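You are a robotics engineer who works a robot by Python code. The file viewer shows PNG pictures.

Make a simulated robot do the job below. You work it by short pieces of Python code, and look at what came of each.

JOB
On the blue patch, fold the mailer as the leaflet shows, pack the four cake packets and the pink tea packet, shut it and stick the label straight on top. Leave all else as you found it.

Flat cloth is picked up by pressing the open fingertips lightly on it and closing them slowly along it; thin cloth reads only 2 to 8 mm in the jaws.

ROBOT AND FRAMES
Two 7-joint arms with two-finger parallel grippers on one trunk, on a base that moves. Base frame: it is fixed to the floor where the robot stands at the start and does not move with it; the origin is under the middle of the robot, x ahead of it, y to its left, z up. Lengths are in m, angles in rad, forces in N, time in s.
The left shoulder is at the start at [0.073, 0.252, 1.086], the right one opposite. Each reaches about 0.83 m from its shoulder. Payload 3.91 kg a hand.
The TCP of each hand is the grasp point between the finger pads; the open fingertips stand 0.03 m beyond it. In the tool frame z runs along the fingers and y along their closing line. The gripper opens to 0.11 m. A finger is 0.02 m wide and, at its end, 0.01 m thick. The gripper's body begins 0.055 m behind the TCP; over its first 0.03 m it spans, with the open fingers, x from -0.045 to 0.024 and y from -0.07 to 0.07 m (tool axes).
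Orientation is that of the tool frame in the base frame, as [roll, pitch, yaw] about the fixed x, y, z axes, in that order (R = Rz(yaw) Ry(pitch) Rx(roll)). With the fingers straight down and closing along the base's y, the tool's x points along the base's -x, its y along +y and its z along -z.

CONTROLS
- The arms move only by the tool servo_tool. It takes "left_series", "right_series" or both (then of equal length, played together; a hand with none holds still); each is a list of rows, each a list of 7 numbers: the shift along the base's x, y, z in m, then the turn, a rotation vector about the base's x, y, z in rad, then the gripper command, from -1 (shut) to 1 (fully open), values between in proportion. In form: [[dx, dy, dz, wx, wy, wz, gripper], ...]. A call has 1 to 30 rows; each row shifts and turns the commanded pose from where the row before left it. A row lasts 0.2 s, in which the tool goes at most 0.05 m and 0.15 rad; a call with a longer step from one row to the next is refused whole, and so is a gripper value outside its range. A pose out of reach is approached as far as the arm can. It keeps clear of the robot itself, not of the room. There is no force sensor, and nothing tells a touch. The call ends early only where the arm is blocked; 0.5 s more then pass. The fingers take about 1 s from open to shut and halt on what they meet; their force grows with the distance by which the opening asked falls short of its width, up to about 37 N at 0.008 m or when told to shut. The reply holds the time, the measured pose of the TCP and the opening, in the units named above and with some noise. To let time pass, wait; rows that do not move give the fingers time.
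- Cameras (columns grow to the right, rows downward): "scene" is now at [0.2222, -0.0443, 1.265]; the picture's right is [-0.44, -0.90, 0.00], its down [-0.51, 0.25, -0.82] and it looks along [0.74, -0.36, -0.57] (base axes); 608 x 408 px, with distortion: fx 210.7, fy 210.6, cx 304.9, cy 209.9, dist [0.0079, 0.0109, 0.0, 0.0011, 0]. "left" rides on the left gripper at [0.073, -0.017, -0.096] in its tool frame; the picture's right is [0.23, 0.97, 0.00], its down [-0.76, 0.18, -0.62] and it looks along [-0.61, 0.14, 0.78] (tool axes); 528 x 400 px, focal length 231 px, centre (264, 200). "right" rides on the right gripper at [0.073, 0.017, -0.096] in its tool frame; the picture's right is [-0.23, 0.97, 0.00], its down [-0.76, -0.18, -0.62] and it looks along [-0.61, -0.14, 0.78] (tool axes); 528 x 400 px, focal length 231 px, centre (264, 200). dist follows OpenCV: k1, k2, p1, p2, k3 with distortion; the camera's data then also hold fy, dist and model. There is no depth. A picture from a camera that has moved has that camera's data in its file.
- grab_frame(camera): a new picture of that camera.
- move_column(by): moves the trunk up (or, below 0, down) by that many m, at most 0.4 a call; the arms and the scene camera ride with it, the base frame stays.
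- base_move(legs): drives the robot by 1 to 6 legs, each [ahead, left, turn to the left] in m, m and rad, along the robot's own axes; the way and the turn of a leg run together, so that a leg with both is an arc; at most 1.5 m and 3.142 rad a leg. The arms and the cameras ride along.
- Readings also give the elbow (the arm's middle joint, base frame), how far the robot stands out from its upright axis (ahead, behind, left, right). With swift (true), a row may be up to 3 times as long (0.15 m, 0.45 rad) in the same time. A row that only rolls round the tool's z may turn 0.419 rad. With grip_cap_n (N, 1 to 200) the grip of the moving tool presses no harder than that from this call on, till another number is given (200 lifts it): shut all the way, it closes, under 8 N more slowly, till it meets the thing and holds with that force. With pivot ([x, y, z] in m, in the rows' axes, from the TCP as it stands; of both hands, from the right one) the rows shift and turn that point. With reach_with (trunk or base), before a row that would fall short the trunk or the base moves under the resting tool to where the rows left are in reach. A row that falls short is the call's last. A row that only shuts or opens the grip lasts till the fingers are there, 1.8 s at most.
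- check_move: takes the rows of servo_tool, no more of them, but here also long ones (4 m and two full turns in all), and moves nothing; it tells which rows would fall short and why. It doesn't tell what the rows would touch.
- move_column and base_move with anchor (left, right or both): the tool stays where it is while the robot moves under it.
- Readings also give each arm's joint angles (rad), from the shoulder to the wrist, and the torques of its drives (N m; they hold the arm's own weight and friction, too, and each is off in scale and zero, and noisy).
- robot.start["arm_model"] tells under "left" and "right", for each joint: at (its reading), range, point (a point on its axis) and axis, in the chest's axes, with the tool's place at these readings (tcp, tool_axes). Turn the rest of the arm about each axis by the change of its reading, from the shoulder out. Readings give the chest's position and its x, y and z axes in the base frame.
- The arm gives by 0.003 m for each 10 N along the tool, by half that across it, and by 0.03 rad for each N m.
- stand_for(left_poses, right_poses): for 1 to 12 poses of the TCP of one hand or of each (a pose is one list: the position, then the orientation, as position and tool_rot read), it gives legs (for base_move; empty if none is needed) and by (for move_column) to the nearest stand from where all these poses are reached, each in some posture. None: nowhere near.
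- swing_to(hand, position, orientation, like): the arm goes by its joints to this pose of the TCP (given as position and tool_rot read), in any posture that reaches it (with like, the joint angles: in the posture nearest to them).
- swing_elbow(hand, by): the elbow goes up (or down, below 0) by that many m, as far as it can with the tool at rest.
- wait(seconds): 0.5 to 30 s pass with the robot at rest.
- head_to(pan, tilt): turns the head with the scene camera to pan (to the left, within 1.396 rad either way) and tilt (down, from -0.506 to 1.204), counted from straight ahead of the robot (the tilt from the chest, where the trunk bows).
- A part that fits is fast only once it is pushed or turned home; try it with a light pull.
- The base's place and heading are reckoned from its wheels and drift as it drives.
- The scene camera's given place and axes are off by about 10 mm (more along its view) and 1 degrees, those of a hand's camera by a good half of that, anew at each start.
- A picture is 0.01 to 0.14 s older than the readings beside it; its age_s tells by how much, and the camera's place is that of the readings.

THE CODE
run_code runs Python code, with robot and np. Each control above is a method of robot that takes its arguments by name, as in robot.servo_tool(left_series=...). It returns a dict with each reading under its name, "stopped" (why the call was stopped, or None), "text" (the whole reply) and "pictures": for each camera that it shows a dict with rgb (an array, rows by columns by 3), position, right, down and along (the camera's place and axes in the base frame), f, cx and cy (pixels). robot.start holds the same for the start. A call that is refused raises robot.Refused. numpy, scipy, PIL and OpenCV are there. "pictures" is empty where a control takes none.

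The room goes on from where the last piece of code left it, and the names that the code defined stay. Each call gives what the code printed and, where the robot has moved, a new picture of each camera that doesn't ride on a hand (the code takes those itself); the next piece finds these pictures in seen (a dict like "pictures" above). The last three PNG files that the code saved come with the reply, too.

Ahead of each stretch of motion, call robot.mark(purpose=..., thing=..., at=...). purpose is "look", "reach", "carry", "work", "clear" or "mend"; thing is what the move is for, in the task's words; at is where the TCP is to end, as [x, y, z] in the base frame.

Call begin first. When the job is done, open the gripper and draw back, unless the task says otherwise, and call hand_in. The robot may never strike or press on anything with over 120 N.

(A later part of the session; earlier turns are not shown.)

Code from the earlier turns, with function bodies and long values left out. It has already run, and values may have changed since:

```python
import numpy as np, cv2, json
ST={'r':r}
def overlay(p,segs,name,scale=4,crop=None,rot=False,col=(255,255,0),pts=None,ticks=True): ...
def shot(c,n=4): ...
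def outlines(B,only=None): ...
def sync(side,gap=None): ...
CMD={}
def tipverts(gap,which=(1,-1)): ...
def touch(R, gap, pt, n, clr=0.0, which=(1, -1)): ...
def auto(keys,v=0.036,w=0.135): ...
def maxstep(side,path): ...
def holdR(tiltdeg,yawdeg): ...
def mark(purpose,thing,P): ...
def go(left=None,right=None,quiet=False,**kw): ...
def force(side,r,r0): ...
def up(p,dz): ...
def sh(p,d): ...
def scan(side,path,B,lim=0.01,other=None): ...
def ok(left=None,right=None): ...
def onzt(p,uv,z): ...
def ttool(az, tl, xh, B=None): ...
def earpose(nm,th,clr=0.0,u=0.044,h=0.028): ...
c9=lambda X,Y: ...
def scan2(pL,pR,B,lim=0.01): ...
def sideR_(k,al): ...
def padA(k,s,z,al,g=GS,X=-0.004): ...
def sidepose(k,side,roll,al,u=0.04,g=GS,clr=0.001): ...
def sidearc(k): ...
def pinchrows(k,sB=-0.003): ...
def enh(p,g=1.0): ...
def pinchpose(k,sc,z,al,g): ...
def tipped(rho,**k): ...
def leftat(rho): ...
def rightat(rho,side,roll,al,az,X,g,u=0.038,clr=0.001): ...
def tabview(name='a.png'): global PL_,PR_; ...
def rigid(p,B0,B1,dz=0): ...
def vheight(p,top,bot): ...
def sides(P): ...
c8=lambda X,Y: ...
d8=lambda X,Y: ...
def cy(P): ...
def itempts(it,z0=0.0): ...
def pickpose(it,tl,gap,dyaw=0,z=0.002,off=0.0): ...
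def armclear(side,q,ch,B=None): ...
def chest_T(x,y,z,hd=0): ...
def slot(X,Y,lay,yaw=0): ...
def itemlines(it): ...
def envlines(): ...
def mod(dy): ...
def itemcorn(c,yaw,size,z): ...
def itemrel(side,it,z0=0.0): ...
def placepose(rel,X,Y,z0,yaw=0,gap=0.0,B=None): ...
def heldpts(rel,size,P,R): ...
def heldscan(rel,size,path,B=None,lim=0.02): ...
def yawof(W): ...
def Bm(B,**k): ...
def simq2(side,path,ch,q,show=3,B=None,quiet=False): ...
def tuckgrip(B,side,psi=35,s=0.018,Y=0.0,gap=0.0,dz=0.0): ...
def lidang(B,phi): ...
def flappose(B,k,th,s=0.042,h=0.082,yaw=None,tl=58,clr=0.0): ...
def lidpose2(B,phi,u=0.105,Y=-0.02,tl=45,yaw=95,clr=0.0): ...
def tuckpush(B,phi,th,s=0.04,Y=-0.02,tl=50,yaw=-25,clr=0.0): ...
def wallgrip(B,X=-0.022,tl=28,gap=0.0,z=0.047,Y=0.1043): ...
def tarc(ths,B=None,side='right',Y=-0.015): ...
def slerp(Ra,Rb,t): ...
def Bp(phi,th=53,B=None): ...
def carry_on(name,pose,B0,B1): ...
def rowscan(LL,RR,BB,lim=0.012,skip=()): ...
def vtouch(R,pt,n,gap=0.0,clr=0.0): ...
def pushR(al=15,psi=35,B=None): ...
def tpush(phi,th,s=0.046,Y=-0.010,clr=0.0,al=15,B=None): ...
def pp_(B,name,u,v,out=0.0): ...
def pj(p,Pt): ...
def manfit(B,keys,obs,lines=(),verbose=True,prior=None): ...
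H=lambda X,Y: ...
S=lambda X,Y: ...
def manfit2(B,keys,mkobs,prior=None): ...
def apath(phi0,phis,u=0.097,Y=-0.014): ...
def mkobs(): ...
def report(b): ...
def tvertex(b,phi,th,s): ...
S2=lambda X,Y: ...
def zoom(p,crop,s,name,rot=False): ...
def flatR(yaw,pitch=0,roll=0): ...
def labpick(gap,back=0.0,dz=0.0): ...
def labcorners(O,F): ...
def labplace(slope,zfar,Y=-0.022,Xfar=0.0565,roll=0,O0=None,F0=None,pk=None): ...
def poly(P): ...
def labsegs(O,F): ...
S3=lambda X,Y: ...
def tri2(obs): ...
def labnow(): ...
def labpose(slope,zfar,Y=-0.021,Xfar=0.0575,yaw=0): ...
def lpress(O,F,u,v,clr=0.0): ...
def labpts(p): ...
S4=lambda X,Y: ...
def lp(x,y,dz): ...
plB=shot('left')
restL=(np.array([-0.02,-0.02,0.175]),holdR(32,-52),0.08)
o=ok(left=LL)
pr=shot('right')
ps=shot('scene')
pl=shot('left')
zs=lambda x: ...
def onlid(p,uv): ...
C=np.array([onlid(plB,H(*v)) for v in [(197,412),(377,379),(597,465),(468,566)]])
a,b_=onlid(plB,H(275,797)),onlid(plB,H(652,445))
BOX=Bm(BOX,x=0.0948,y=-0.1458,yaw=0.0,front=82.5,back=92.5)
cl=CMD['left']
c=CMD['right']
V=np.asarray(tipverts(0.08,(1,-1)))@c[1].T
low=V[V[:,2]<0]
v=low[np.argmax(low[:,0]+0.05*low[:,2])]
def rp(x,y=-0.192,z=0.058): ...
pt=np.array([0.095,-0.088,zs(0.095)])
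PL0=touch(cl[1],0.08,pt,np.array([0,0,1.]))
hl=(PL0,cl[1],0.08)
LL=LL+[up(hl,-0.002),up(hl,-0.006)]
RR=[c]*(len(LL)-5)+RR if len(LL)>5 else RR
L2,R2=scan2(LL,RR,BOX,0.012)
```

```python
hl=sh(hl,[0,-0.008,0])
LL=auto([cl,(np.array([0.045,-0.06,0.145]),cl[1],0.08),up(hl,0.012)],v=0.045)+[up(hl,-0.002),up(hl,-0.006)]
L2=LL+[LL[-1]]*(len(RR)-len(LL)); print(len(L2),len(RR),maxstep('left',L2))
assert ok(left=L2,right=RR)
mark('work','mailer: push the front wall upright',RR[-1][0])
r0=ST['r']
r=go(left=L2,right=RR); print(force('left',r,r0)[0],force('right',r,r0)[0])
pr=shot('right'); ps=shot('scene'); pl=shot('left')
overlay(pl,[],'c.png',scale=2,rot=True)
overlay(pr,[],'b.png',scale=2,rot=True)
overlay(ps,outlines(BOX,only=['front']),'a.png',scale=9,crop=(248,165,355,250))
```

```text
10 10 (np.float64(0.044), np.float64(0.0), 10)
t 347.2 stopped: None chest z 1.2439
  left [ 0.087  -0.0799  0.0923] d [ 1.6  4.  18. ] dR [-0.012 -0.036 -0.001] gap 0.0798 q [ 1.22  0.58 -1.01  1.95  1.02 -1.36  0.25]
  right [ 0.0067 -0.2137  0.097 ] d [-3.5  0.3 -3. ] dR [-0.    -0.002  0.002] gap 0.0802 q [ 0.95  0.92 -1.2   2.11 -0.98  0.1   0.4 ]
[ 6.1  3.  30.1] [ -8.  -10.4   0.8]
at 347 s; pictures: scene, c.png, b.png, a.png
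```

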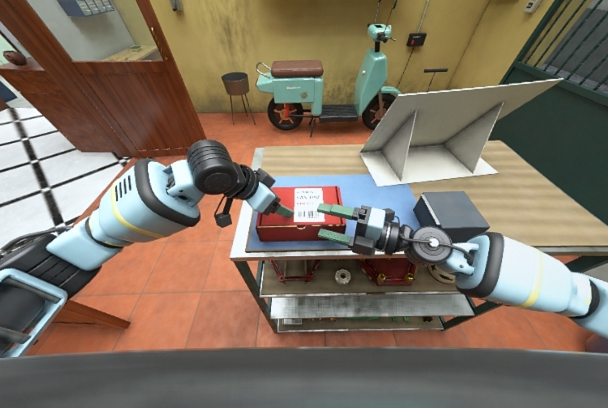

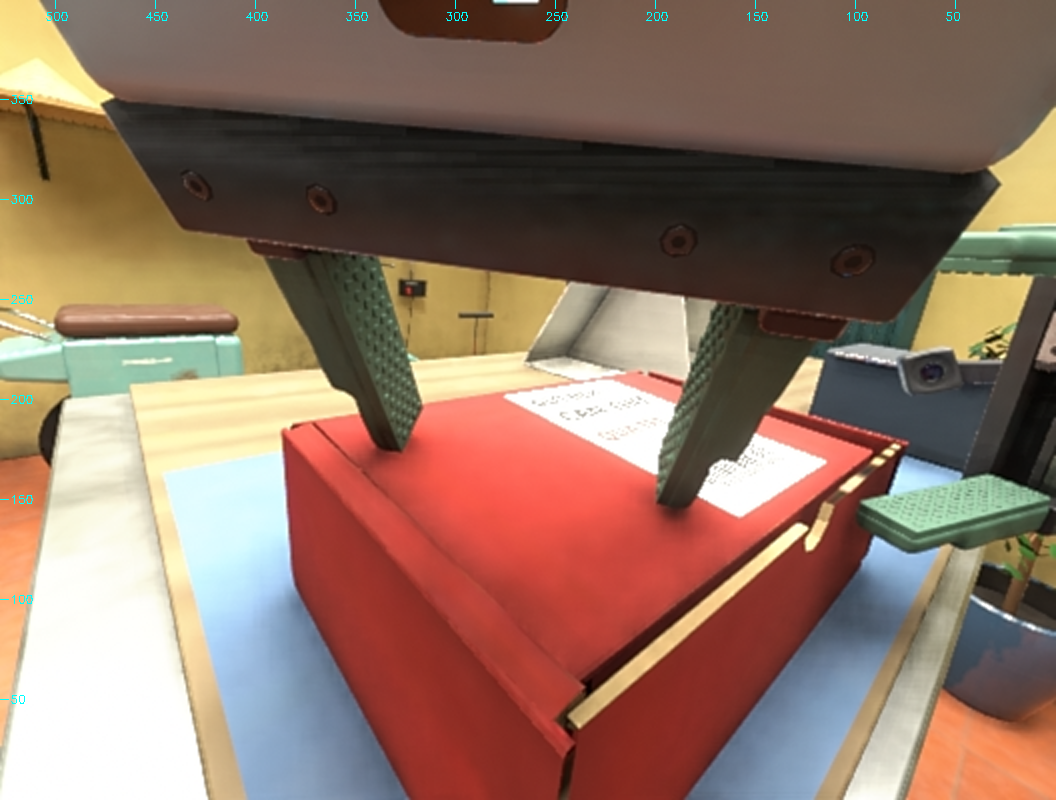

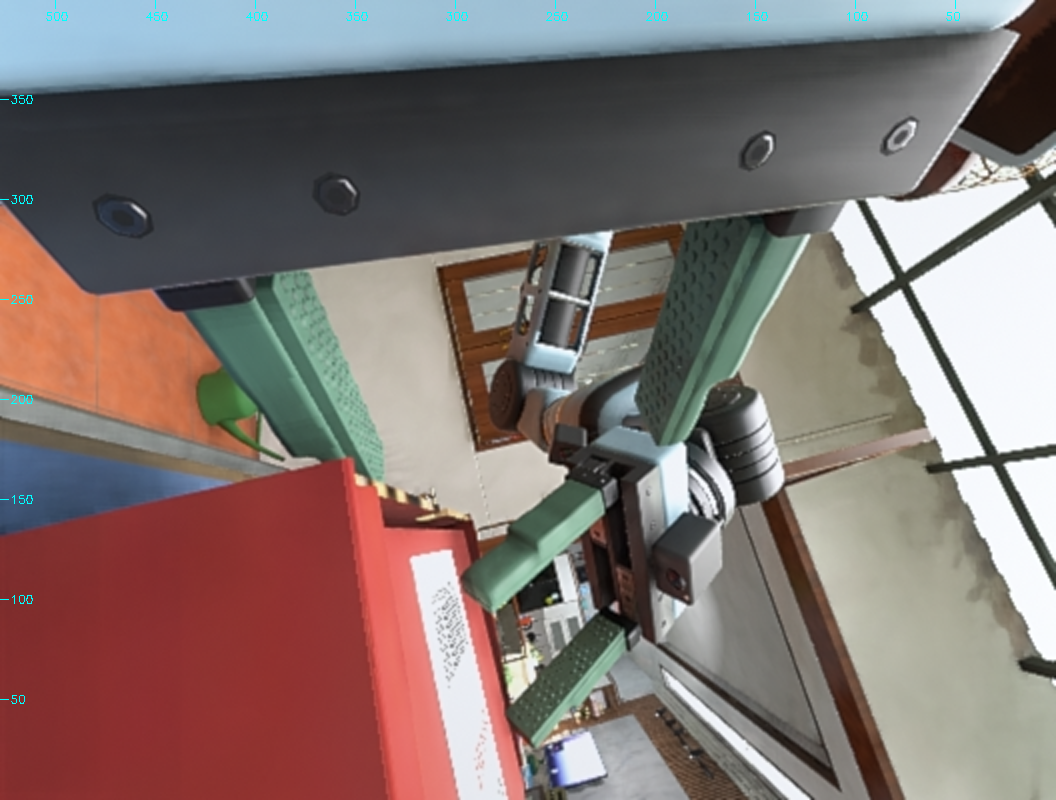

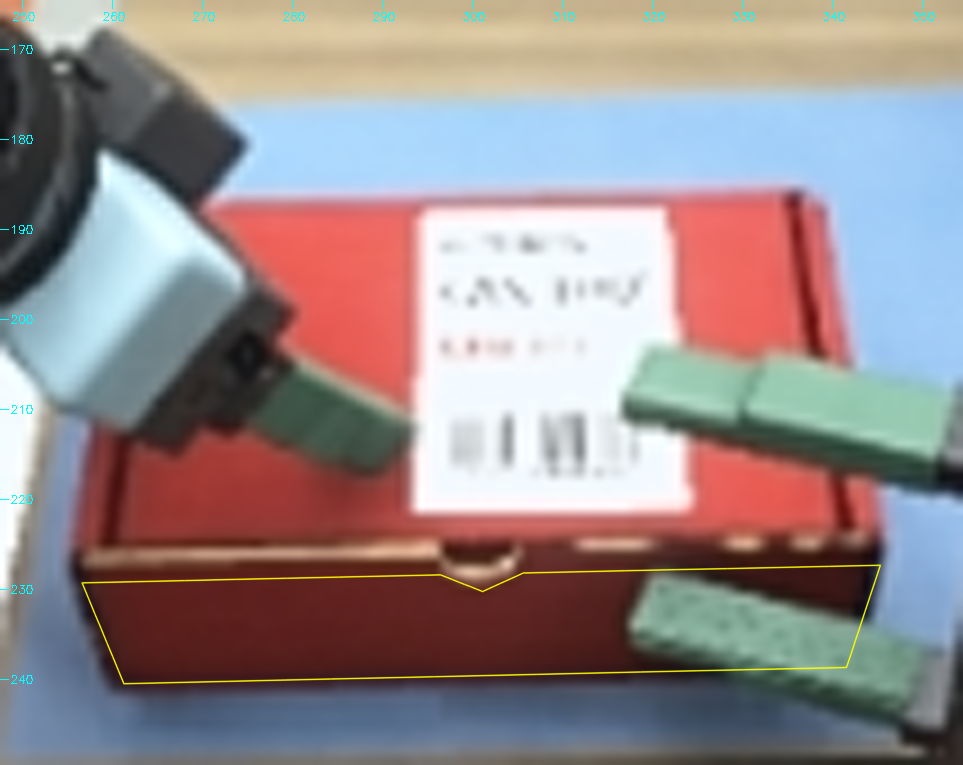

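```python
cl=CMD['left']; c=CMD['right']
RR=[sh(c,[-0.008,0,0.001]),sh(c,[-0.022,-0.008,0.004]),sh(c,[-0.04,-0.03,0.009]),sh(c,[-0.056,-0.052,0.012]),sh(c,[-0.062,-0.062,0.013])]
restL=(np.array([-0.02,-0.02,0.175]),cl[1],0.08)
LL=[up(cl,0.008),up(cl,0.022),sh(cl,[-0.005,0.003,0.05]),sh(cl,[-0.035,0.022,0.078]),sh(cl,[-0.072,0.045,0.094]),restL]
RR=RR+[RR[-1]]
print(maxstep('left',LL),maxstep('right',RR)); assert ok(left=LL,right=RR)
mark('clear','mailer',restL[0])
r=go(left=LL,right=RR)
pr=shot('right'); ps=shot('scene'); pl=shot('left')
overlay(pl,[],'c.png',scale=2,rot=True)
zoom(pr,(230,0,480,130),4,'b.png',True)
overlay(ps,[],'a.png',scale=9,crop=(248,165,355,250))
```

```text
(np.float64(0.046), np.float64(0.0), 6) (np.float64(0.029), np.float64(0.0), 6)
t 349.5 stopped: None chest z 1.2447
  left [-0.0198 -0.0175  0.1754] d [0.2 2.5 0.4] dR [0.001 0.002 0.003] gap 0.0797 q [ 1.28  0.83 -0.84  2.38  1.3  -1.55  0.46]
  right [-0.053  -0.277   0.1093] d [-1.1 -1.  -3.7] dR [-0.003 -0.004  0.002] gap 0.0802 q [ 0.49  1.11 -0.77  2.32 -0.9   0.22  0.26]
at 349 s; pictures: scene, c.png, b.png, a.png
```

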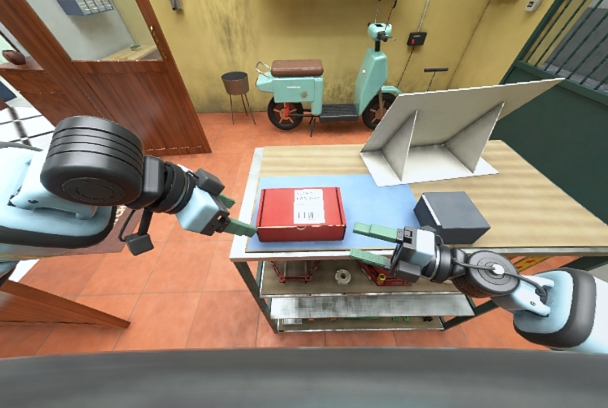

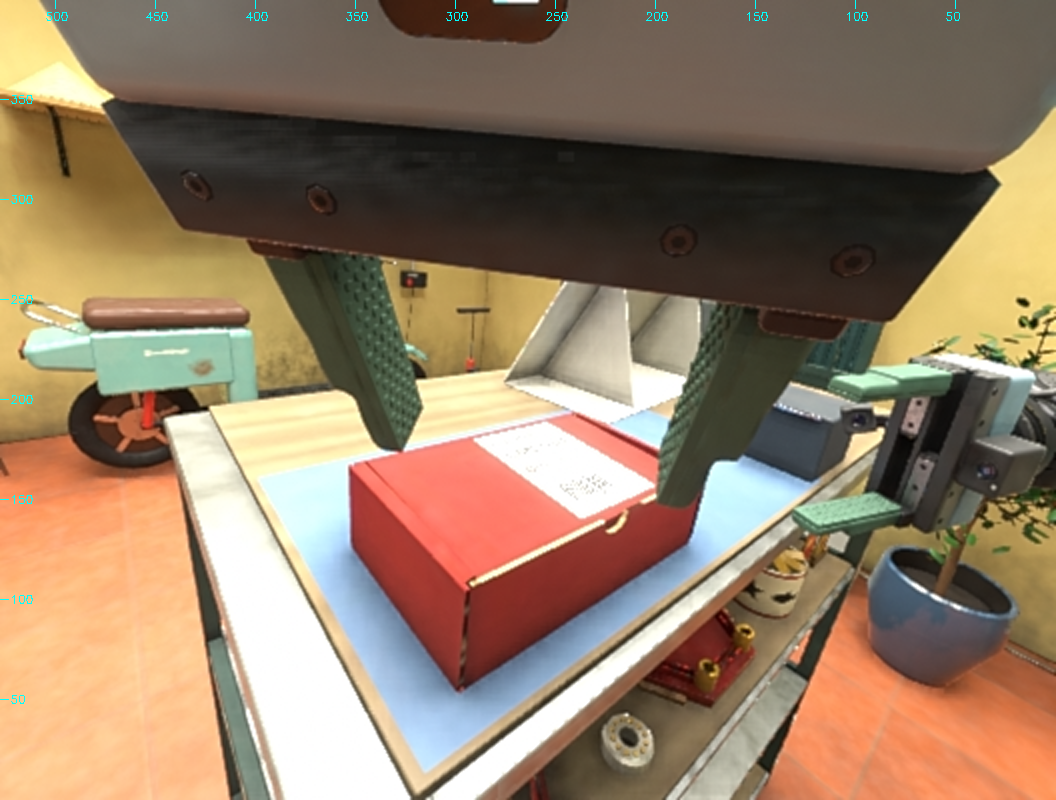

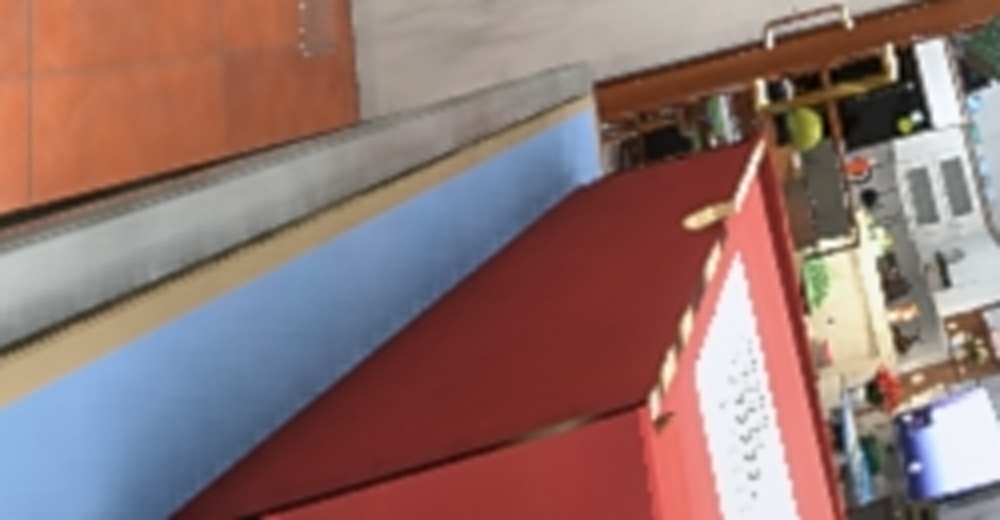

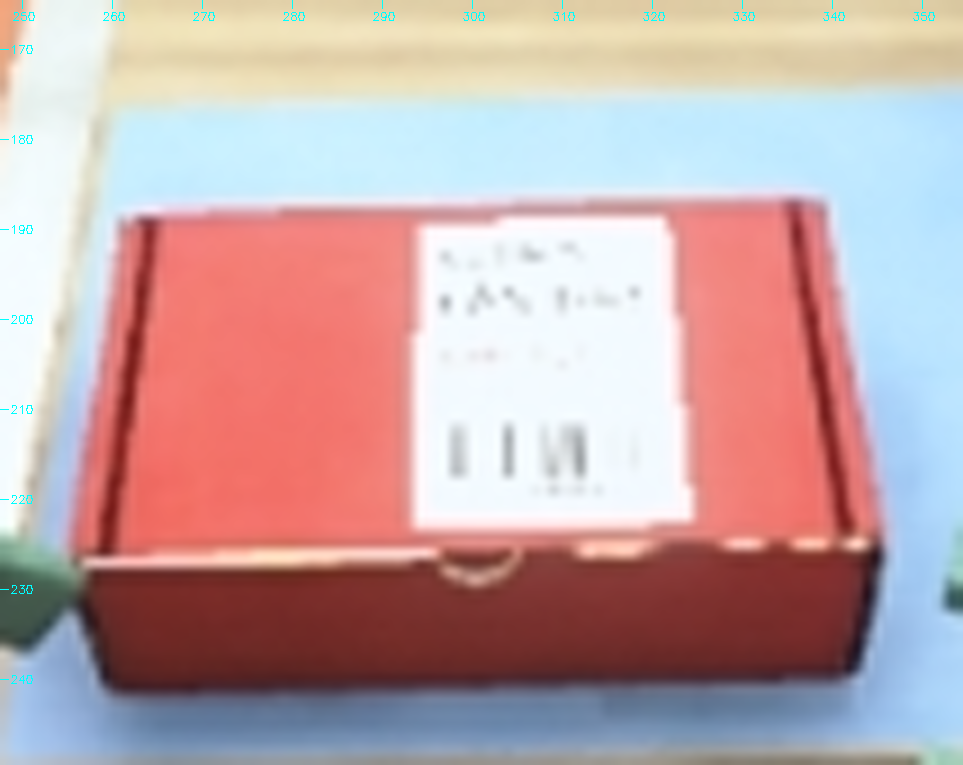

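```python
r=robot.wait(seconds=3)
print(r['text'][:600])
ps=shot('scene'); overlay(ps,[],'a.png',scale=9,crop=(248,165,355,250))
```

```text
clock: 352.5
left_position: [0.7553, 0.656, 1.1178]
left_tool_rot: [3.138, 0.562, 1.834]
left_finger_gap: 0.0797
left_joint angles: [1.274, 0.827, -0.84, 2.377, 1.293, -1.548, 0.461]
left_joint torques: [12.55, 2.82, 6.02, 0.32, -0.33, 0.47, 0.0]
left_elbow: [0.7704, 1.0283, 1.1396]
right_position: [0.6257, 0.4298, 1.0535]
right_tool_rot: [-1.641, -0.001, -0.782]
right_finger_gap: 0.0802
right_joint angles: [0.49, 1.112, -0.77, 2.316, -0.901, 0.218, 0.264]
right_joint torques: [9.09, 6.35, 6.44, 5.09, 0.14, -0.23, 0.1]
right_elbow: [0.222, 0.1499, 1.0862]
trunk travel left (down, up): [-0.493,
at 352 s; pictures: scene, a.png
```

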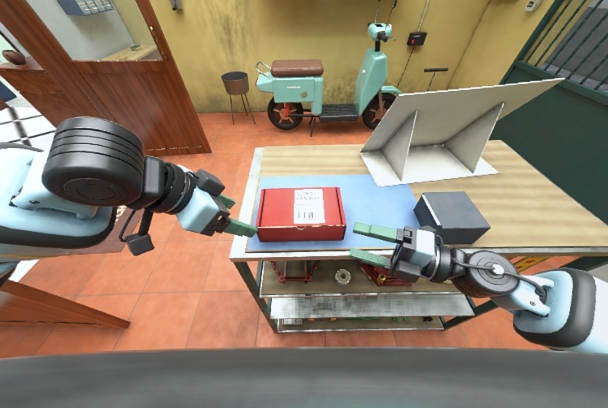

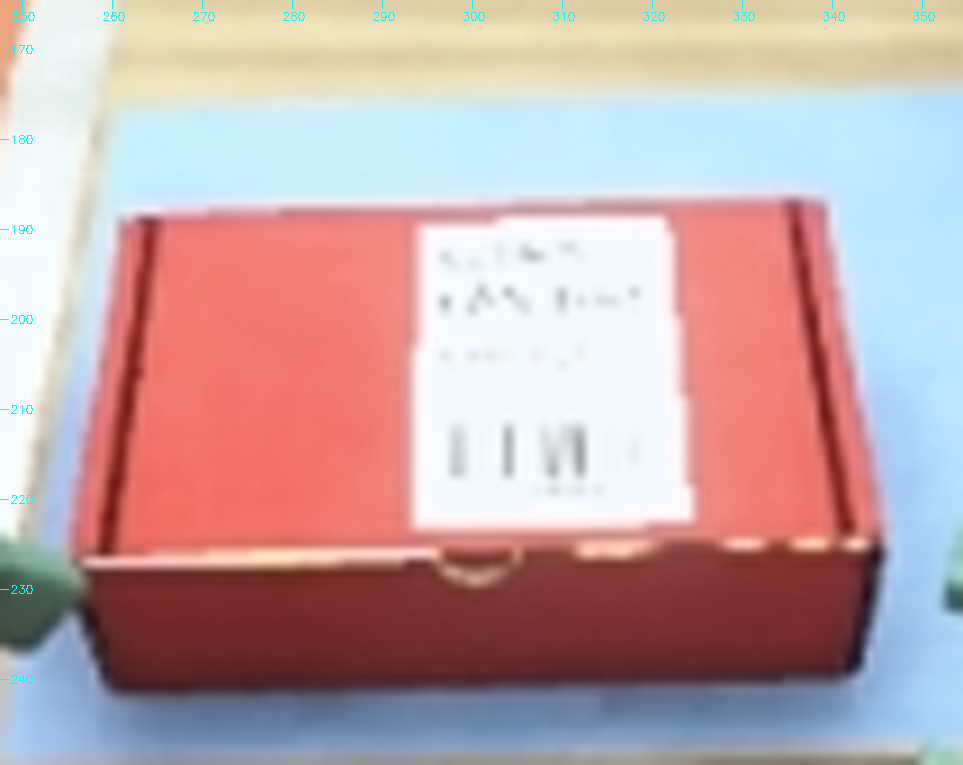

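Request:
hand_in()

```text
Handed in.
```

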